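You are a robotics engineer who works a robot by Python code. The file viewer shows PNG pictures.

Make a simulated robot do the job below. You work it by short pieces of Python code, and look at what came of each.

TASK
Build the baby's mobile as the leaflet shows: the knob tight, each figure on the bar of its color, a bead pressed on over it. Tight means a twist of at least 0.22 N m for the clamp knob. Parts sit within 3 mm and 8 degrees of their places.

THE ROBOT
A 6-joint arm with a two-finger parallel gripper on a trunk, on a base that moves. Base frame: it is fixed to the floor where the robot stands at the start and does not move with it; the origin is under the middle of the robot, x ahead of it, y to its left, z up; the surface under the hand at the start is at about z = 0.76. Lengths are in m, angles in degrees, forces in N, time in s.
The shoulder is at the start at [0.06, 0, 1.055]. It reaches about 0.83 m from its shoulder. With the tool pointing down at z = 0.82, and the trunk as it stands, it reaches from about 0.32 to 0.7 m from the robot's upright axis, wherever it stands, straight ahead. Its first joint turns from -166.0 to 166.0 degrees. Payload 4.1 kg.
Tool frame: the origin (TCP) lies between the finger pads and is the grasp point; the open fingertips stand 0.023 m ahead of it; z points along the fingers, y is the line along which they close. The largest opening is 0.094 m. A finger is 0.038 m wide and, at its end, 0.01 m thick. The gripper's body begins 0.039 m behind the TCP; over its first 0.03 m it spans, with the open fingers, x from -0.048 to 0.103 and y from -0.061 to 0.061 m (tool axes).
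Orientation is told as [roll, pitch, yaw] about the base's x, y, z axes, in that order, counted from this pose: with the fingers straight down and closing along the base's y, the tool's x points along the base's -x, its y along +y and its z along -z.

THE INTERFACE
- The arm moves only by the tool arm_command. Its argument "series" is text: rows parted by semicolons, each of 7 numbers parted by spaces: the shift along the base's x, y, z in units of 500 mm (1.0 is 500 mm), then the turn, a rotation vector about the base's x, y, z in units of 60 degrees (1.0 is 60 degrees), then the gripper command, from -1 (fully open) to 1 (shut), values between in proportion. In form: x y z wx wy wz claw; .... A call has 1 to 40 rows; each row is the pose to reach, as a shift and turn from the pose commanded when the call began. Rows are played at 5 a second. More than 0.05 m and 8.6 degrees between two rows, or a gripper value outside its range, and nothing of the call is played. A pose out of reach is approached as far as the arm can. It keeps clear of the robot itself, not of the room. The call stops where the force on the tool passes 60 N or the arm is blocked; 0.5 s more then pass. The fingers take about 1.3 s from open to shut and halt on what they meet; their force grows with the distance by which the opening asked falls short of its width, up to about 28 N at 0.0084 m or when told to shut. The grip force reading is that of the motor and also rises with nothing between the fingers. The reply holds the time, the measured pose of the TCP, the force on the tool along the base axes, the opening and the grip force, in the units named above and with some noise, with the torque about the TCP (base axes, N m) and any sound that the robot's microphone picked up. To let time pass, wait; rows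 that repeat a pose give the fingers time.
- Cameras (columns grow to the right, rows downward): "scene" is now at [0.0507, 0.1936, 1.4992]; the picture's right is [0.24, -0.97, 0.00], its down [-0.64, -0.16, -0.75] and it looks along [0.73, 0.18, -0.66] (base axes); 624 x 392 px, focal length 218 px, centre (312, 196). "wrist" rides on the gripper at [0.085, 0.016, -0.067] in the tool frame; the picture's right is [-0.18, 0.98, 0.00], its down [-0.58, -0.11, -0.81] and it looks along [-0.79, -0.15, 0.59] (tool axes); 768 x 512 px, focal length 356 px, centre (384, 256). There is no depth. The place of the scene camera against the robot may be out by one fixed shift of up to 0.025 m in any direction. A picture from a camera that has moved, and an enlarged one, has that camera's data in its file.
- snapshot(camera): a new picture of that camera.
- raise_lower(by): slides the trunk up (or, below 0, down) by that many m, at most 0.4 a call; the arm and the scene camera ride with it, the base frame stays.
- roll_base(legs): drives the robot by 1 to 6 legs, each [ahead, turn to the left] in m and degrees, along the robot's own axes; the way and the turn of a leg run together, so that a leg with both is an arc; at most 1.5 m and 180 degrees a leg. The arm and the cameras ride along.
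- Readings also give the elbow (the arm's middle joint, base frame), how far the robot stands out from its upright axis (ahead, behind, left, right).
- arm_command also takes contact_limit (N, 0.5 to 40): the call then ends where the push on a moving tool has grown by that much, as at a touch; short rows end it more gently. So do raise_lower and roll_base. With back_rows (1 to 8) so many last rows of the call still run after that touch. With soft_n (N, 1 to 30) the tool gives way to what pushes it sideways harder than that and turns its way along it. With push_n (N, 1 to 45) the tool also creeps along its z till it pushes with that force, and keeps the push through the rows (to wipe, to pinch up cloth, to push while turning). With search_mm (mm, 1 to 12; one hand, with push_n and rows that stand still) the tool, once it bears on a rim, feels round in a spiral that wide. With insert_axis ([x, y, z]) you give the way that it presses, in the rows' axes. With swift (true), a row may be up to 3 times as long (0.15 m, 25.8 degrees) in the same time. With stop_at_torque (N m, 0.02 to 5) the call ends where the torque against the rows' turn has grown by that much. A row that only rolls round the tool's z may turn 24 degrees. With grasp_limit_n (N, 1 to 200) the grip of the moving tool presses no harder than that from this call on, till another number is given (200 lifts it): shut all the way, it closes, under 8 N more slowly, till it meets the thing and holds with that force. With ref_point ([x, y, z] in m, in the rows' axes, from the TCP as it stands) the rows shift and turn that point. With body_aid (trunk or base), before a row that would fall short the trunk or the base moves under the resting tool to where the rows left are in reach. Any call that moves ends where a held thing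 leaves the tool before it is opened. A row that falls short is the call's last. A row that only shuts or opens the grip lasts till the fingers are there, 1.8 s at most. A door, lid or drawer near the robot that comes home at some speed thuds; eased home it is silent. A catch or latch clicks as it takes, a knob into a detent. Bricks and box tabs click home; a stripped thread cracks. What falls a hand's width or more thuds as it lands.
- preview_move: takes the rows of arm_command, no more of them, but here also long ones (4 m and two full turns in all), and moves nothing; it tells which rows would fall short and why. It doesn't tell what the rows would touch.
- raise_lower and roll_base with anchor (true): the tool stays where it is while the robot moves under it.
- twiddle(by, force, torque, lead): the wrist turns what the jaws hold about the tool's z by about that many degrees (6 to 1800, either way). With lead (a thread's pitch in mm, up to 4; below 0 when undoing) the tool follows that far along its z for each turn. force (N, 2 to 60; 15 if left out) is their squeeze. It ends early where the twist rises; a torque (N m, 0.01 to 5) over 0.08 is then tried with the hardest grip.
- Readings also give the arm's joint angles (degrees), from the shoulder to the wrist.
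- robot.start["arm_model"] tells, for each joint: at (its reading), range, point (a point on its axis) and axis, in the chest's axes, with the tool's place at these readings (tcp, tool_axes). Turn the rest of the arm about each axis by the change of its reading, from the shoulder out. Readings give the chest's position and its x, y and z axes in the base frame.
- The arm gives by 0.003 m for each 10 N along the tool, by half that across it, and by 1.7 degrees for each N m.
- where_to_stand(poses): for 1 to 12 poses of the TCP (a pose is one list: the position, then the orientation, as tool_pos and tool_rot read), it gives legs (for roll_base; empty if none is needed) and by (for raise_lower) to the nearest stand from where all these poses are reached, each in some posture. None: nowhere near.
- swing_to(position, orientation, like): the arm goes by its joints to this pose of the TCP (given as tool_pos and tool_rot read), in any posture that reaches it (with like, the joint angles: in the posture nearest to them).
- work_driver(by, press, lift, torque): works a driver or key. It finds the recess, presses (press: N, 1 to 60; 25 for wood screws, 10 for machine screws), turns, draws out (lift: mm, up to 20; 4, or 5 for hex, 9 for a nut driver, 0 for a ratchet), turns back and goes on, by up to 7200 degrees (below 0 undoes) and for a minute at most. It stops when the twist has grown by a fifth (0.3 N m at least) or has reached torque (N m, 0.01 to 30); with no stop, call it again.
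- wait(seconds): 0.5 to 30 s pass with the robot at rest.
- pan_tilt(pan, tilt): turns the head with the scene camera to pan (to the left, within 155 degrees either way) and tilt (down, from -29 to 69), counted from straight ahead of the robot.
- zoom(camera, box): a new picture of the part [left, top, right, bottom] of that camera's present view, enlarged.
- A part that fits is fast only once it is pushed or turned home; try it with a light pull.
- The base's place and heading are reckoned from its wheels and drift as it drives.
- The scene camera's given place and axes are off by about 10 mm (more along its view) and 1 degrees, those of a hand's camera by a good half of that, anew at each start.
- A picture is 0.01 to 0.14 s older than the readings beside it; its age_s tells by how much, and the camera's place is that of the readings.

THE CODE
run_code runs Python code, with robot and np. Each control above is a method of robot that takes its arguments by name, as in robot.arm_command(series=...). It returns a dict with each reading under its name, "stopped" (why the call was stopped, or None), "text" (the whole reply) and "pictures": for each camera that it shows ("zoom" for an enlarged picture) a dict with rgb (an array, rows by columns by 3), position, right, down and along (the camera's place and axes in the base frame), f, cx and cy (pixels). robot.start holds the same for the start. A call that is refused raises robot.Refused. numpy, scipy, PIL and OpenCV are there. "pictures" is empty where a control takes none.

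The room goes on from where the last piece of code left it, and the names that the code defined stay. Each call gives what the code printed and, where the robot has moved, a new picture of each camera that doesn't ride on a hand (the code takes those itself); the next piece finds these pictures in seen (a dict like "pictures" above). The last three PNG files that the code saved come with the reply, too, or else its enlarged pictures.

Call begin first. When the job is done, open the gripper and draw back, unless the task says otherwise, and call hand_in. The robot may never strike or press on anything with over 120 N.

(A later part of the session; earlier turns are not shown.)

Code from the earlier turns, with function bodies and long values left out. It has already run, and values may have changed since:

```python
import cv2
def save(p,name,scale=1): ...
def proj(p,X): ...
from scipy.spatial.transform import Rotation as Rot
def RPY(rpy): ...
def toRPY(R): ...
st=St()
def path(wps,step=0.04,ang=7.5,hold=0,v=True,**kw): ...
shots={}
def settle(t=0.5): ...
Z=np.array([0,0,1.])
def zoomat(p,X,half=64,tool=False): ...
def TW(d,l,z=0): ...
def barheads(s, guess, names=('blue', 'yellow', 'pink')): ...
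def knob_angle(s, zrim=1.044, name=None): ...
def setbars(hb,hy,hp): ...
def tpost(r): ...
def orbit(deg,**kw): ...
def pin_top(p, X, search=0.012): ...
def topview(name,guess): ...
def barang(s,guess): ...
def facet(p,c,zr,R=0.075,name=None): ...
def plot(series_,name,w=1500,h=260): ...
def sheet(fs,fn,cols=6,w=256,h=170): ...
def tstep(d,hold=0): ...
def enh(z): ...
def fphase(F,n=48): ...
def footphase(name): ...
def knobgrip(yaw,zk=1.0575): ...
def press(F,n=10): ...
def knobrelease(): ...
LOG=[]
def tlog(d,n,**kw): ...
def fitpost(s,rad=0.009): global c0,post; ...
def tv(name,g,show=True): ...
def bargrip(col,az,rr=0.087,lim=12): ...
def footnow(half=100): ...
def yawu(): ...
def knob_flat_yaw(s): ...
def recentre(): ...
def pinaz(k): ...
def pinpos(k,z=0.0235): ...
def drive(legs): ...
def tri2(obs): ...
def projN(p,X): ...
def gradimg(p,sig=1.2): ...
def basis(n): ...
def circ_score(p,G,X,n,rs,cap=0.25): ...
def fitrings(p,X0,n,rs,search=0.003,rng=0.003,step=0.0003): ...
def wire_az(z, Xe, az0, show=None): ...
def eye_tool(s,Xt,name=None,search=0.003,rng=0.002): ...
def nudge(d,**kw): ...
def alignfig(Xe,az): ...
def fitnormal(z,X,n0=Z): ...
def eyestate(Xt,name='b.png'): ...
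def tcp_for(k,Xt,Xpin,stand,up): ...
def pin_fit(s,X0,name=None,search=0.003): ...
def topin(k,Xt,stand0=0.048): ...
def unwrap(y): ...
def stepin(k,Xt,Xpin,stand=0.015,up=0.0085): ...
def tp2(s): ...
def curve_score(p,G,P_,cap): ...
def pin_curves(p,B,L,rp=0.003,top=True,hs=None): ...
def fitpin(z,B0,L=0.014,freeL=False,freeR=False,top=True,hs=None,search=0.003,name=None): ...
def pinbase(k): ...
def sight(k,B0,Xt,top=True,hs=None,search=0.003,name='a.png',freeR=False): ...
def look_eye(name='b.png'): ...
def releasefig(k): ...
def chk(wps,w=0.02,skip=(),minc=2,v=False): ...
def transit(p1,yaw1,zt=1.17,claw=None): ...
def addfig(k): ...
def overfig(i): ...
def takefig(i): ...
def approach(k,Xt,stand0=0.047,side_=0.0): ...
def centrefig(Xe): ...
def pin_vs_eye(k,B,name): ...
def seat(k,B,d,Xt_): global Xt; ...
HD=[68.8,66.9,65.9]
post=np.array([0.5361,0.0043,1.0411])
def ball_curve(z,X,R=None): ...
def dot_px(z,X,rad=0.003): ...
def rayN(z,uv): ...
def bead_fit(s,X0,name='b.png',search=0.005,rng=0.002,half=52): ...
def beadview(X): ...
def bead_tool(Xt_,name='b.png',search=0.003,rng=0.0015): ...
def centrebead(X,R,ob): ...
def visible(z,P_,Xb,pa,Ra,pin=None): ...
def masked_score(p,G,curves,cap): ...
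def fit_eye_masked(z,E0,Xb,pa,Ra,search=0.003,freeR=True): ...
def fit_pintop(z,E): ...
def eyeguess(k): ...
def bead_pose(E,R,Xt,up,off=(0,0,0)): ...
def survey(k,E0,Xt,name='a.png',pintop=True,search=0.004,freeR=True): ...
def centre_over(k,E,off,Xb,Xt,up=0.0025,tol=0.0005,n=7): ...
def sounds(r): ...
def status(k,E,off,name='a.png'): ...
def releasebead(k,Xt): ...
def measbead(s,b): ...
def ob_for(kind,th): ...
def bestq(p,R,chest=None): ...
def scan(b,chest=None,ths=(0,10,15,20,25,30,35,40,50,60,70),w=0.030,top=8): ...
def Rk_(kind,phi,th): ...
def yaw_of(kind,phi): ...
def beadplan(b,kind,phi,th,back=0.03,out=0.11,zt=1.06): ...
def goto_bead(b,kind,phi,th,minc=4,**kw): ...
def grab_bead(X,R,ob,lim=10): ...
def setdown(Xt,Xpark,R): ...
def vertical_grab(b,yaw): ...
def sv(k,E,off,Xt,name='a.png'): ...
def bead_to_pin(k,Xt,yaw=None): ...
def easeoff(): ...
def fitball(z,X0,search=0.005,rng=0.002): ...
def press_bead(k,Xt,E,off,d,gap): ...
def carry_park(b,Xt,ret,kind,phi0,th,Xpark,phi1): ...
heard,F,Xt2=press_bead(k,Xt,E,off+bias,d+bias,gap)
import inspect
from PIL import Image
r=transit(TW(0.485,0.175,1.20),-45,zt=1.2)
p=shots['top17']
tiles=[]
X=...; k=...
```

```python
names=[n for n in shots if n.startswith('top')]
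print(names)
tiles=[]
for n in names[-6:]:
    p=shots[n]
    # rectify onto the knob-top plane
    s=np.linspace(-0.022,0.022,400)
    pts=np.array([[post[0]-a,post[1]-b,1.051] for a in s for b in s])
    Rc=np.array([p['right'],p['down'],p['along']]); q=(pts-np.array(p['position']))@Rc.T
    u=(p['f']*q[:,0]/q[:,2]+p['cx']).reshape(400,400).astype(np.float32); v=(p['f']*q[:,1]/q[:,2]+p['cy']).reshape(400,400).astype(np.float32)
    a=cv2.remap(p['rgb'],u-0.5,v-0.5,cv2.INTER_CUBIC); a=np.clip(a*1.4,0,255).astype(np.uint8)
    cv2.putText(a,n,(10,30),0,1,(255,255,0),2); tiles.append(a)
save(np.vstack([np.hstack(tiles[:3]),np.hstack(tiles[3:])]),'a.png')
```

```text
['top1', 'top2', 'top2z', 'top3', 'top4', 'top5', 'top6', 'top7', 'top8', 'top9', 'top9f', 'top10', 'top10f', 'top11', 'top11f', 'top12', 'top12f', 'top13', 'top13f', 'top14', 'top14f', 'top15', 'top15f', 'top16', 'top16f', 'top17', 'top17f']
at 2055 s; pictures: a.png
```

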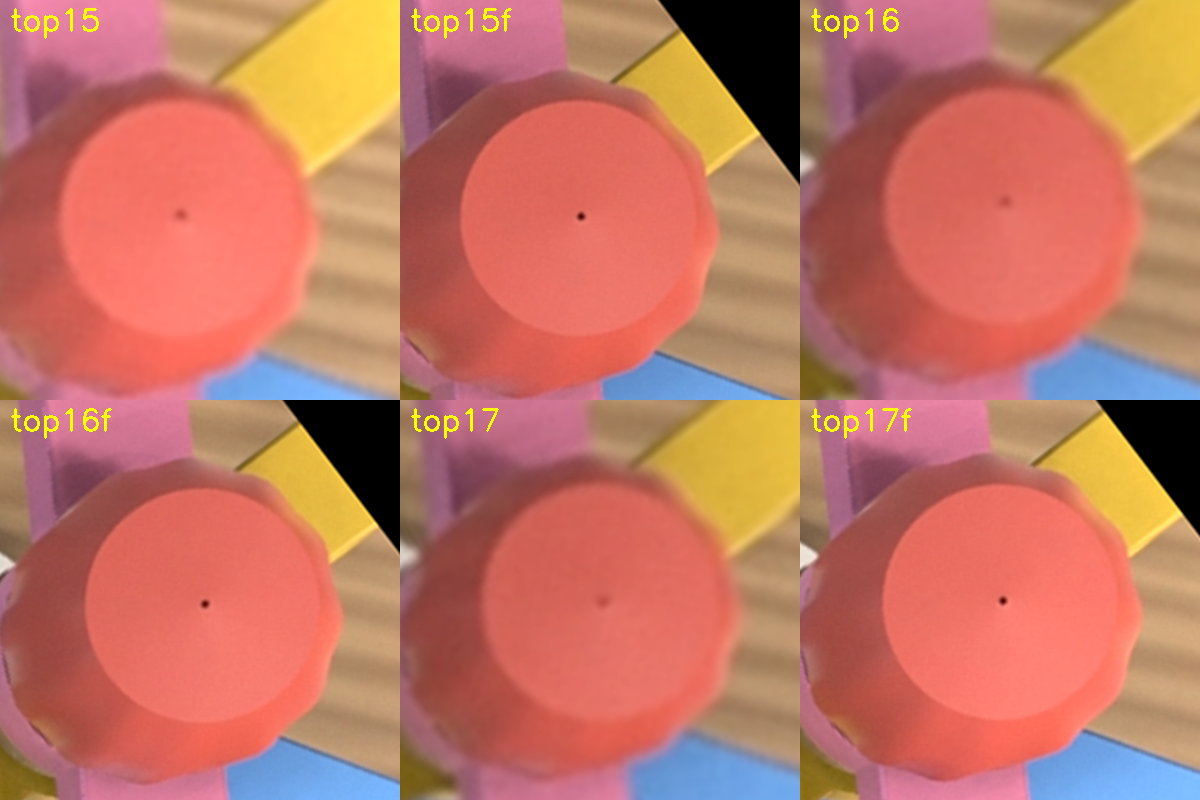

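```python
tiles=[]
for n in ['top9f','top10f','top11f','top12f','top13f','top14f','top15f','top17f']:
    p=shots[n]
    s=np.linspace(-0.022,0.022,380)
    pts=np.array([[post[0]-a,post[1]-b,1.051] for a in s for b in s])
    Rc=np.array([p['right'],p['down'],p['along']]); q=(pts-np.array(p['position']))@Rc.T
    u=(p['f']*q[:,0]/q[:,2]+p['cx']).reshape(380,380).astype(np.float32); v=(p['f']*q[:,1]/q[:,2]+p['cy']).reshape(380,380).astype(np.float32)
    a=cv2.remap(p['rgb'],u-0.5,v-0.5,cv2.INTER_CUBIC); a=np.clip(a*1.4,0,255).astype(np.uint8)
    cv2.putText(a,n,(10,30),0,1,(255,255,0),2); tiles.append(a)
save(np.vstack([np.hstack(tiles[:4]),np.hstack(tiles[4:])]),'a.png')
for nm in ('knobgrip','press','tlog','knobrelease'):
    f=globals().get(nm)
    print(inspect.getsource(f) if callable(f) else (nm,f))
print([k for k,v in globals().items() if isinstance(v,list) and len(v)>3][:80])
```

```text
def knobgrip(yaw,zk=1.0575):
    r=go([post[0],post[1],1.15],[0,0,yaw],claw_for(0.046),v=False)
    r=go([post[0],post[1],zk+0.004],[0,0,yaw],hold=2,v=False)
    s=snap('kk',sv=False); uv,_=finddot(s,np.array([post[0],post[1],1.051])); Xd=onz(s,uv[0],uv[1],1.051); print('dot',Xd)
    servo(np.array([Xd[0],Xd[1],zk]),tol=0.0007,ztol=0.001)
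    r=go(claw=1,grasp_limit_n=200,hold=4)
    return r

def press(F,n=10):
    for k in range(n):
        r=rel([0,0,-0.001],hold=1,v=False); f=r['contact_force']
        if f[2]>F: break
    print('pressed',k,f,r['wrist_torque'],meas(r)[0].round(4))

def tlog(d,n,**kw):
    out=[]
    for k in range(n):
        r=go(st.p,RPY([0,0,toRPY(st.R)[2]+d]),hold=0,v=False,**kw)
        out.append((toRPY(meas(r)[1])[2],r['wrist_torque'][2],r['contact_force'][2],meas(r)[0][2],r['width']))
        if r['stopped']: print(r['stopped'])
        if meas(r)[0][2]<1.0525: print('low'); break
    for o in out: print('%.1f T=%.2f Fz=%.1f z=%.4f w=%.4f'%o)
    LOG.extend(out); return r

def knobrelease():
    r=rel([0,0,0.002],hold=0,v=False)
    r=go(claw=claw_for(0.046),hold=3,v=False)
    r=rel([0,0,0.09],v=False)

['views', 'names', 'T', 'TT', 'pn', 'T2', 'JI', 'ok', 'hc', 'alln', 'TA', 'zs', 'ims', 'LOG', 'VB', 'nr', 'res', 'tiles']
at 2055 s; pictures: a.png
```

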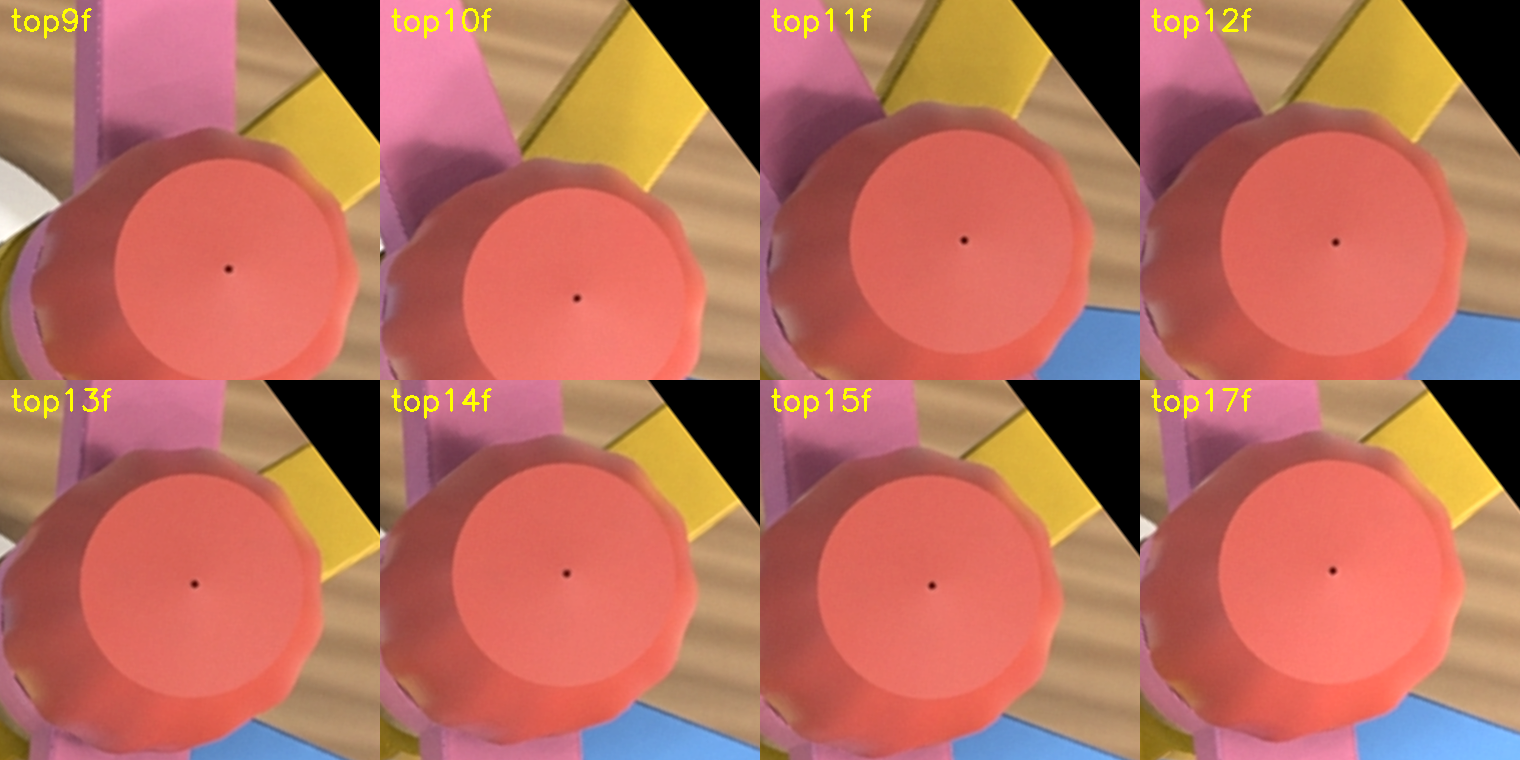

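```python
print(len(LOG))
for o in LOG[-70:]: print('%.1f T=%.3f Fz=%.1f z=%.4f w=%.4f'%o)
```

```text
83
-30.2 T=-0.150 Fz=11.0 z=1.0573 w=0.0339
-22.5 T=-0.140 Fz=12.5 z=1.0579 w=0.0339
-14.3 T=-0.100 Fz=10.2 z=1.0580 w=0.0339
-6.4 T=-0.090 Fz=11.2 z=1.0573 w=0.0339
1.8 T=-0.120 Fz=10.8 z=1.0572 w=0.0339
9.5 T=-0.110 Fz=9.8 z=1.0573 w=0.0339
17.9 T=-0.110 Fz=10.4 z=1.0573 w=0.0339
25.8 T=-0.070 Fz=1.7 z=1.0581 w=0.0339
33.8 T=-0.060 Fz=3.7 z=1.0586 w=0.0339
41.9 T=-0.040 Fz=4.0 z=1.0588 w=0.0339
50.1 T=-0.030 Fz=4.2 z=1.0587 w=0.0339
57.9 T=-0.040 Fz=4.6 z=1.0585 w=0.0339
66.2 T=-0.060 Fz=4.1 z=1.0585 w=0.0339
73.9 T=-0.060 Fz=5.7 z=1.0586 w=0.0339
81.9 T=-0.040 Fz=5.5 z=1.0590 w=0.0339
90.0 T=-0.030 Fz=6.8 z=1.0585 w=0.0339
97.9 T=-0.060 Fz=6.3 z=1.0586 w=0.0339
105.9 T=-0.030 Fz=6.8 z=1.0584 w=0.0339
114.0 T=-0.050 Fz=6.5 z=1.0586 w=0.0339
121.8 T=-0.010 Fz=6.3 z=1.0579 w=0.0339
130.1 T=-0.070 Fz=6.3 z=1.0600 w=0.0339
119.2 T=0.050 Fz=2.7 z=1.0578 w=0.0342
111.2 T=0.020 Fz=2.5 z=1.0579 w=0.0342
103.1 T=0.020 Fz=2.6 z=1.0579 w=0.0342
95.3 T=0.010 Fz=3.9 z=1.0568 w=0.0342
87.2 T=0.010 Fz=4.4 z=1.0566 w=0.0342
79.3 T=0.010 Fz=4.2 z=1.0566 w=0.0342
71.2 T=0.050 Fz=2.5 z=1.0566 w=0.0342
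63.2 T=0.040 Fz=4.6 z=1.0566 w=0.0342
55.2 T=0.050 Fz=3.9 z=1.0569 w=0.0342
47.2 T=0.080 Fz=5.3 z=1.0569 w=0.0342
39.2 T=0.020 Fz=4.8 z=1.0569 w=0.0342
31.3 T=0.020 Fz=5.0 z=1.0577 w=0.0342
23.2 T=0.060 Fz=5.0 z=1.0577 w=0.0342
15.2 T=0.040 Fz=4.4 z=1.0577 w=0.0342
7.4 T=0.110 Fz=4.5 z=1.0591 w=0.0342
-0.8 T=0.070 Fz=1.9 z=1.0591 w=0.0342
-8.5 T=0.150 Fz=1.4 z=1.0580 w=0.0342
-16.7 T=0.100 Fz=3.5 z=1.0581 w=0.0342
-24.5 T=0.110 Fz=11.1 z=1.0575 w=0.0342
-32.6 T=0.080 Fz=12.9 z=1.0574 w=0.0342
-40.6 T=0.110 Fz=10.6 z=1.0573 w=0.0342
-48.7 T=0.070 Fz=11.2 z=1.0573 w=0.0342
-56.5 T=0.100 Fz=10.6 z=1.0570 w=0.0342
-64.5 T=0.160 Fz=10.4 z=1.0570 w=0.0342
-72.5 T=0.120 Fz=11.0 z=1.0568 w=0.0342
-80.6 T=0.130 Fz=11.2 z=1.0568 w=0.0342
-88.7 T=0.140 Fz=11.2 z=1.0559 w=0.0342
-96.4 T=0.180 Fz=9.5 z=1.0559 w=0.0342
-104.6 T=0.230 Fz=9.1 z=1.0559 w=0.0342
-112.3 T=0.220 Fz=11.3 z=1.0573 w=0.0342
-120.5 T=0.230 Fz=9.7 z=1.0570 w=0.0342
-128.1 T=0.200 Fz=9.3 z=1.0568 w=0.0342
-136.6 T=0.220 Fz=10.8 z=1.0567 w=0.0342
-144.4 T=0.300 Fz=9.3 z=1.0567 w=0.0342
-152.5 T=0.280 Fz=10.2 z=1.0562 w=0.0340
-160.4 T=0.260 Fz=8.7 z=1.0560 w=0.0340
-168.2 T=0.280 Fz=9.2 z=1.0556 w=0.0340
-174.0 T=0.340 Fz=14.3 z=1.0555 w=0.0340
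179.9 T=0.350 Fz=13.5 z=1.0554 w=0.0340
173.7 T=0.370 Fz=15.2 z=1.0553 w=0.0340
168.4 T=0.420 Fz=16.2 z=1.0553 w=0.0340
161.8 T=0.310 Fz=13.1 z=1.0532 w=0.0343
156.1 T=0.310 Fz=8.1 z=1.0531 w=0.0349
-3.3 T=-0.200 Fz=10.9 z=1.0571 w=0.0345
0.2 T=-0.100 Fz=11.3 z=1.0553 w=0.0346
2.8 T=-0.220 Fz=9.3 z=1.0549 w=0.0349
6.1 T=-0.160 Fz=7.8 z=1.0550 w=0.0349
-3.6 T=-0.160 Fz=10.8 z=1.0570 w=0.0342
-1.5 T=-0.200 Fz=10.3 z=1.0569 w=0.0342
at 2055 s; pictures: none, as the robot has not moved
```

```python
wps=[(TW(0.44,0.10,1.24),RPY([0,10,-45])),(TW(0.36,-0.10,1.24),RPY([0,0,-45]))]
chk(wps,v=True)
r=path([(a,b,-1) for a,b in wps],hold=2)
print(r['text'])
settle(1.0)
s=robot.snapshot(camera='scene')['pictures']['scene']
def pj(p,X):
    q=np.array([p['right'],p['down'],p['along']])@(X-np.array(p['position'])); return np.array([p['f']*q[0]/q[2]+p['cx'],p['f']*q[1]/q[2]+p['cy']])
u=pj(s,np.array([post[0],post[1],0.95])); print(u)
z=robot.zoom(camera='scene',box=[int(u[0]-80),int(u[1]-55),int(u[0]+80),int(u[1]+50)])['pictures']['zoom']
save(z,'a.png',2)
z=robot.zoom(camera='scene',box=[200,120,500,310])['pictures']['zoom']
save(z,'b.png',2)
```

```text
[ 0.451 -0.017  1.24 ] q [ 15.   1. 103.   3.  86.  16.] err 0.0000 jump 2 {}
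[ 0.322 -0.19   1.24 ] q [ 48.   1. 102.   0.  77. -17.] err 0.0000 jump 2 {}

t=2057.6 pos=[ 0.3182 -0.1899  1.2388] rot=[  0.1   0.2 -45. ] F=[-0.8, 0.0, 1.1] T=[-0.01, -0.01, 0.0] w=0.094 g=0.0 | mean force: [-0.55, -0.5, 0.07]
time_s: 2057.6
tool_pos: [0.304, -0.2003, 1.2388]
tool_rot: [0.1, 0.2, -46.2]
contact_force: [-0.8, 0.0, 1.1]
mean force: [-0.55, -0.5, 0.07]
wrist_torque: [-0.01, -0.01, 0.0]
width: 0.094
grip_force: 0.0
joint angles: [48.1, 0.8, 0.0, 102.2, 0.0, 77.3, -17.4]
elbow: [0.1584, 0.0999, 1.4562]
joints allow a turn about the tool's z of: [190.0, -150.0]
trunk travel left (down, up): [-0.575, 0.015]
robot x, y, heading: [0.0788, 0.15, -15.5]
stands out: [0.364, 0.257, 0.277, 0.342]
chest position: [0.0787, 0.1525, 1.1443]
chest axes: [[0.9639, -0.2664, 0.0], [0.2664, 0.9639, -0.0003], [0.0001, 0.0003, 1.0]]
head pan, tilt: [-0.1, 50.0]
[365.5225 214.9027]
at 2059 s; pictures: scene, a.png, b.png
```

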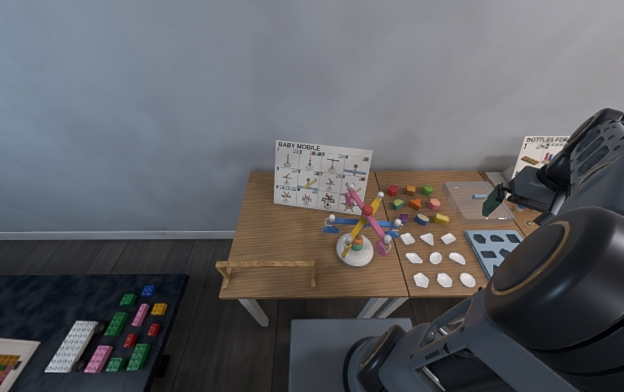

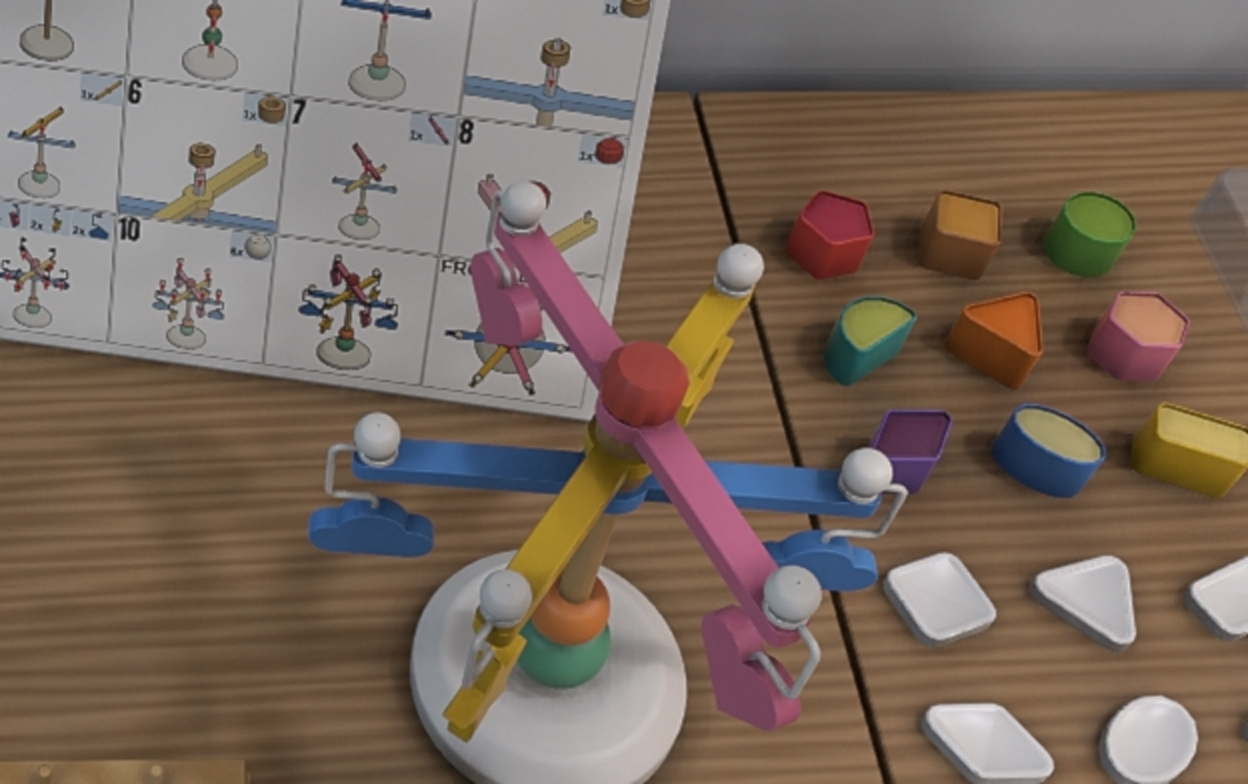

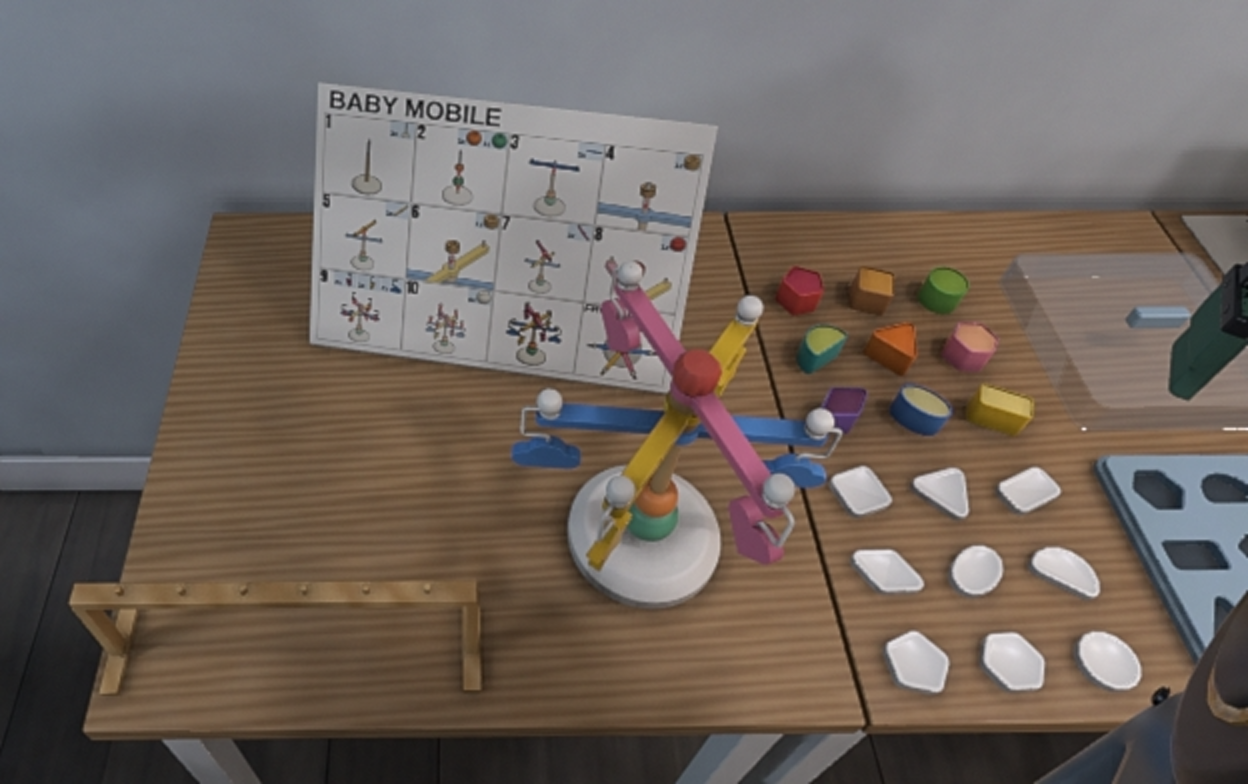

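Request:
hand_in()

```text
Handed in.
```

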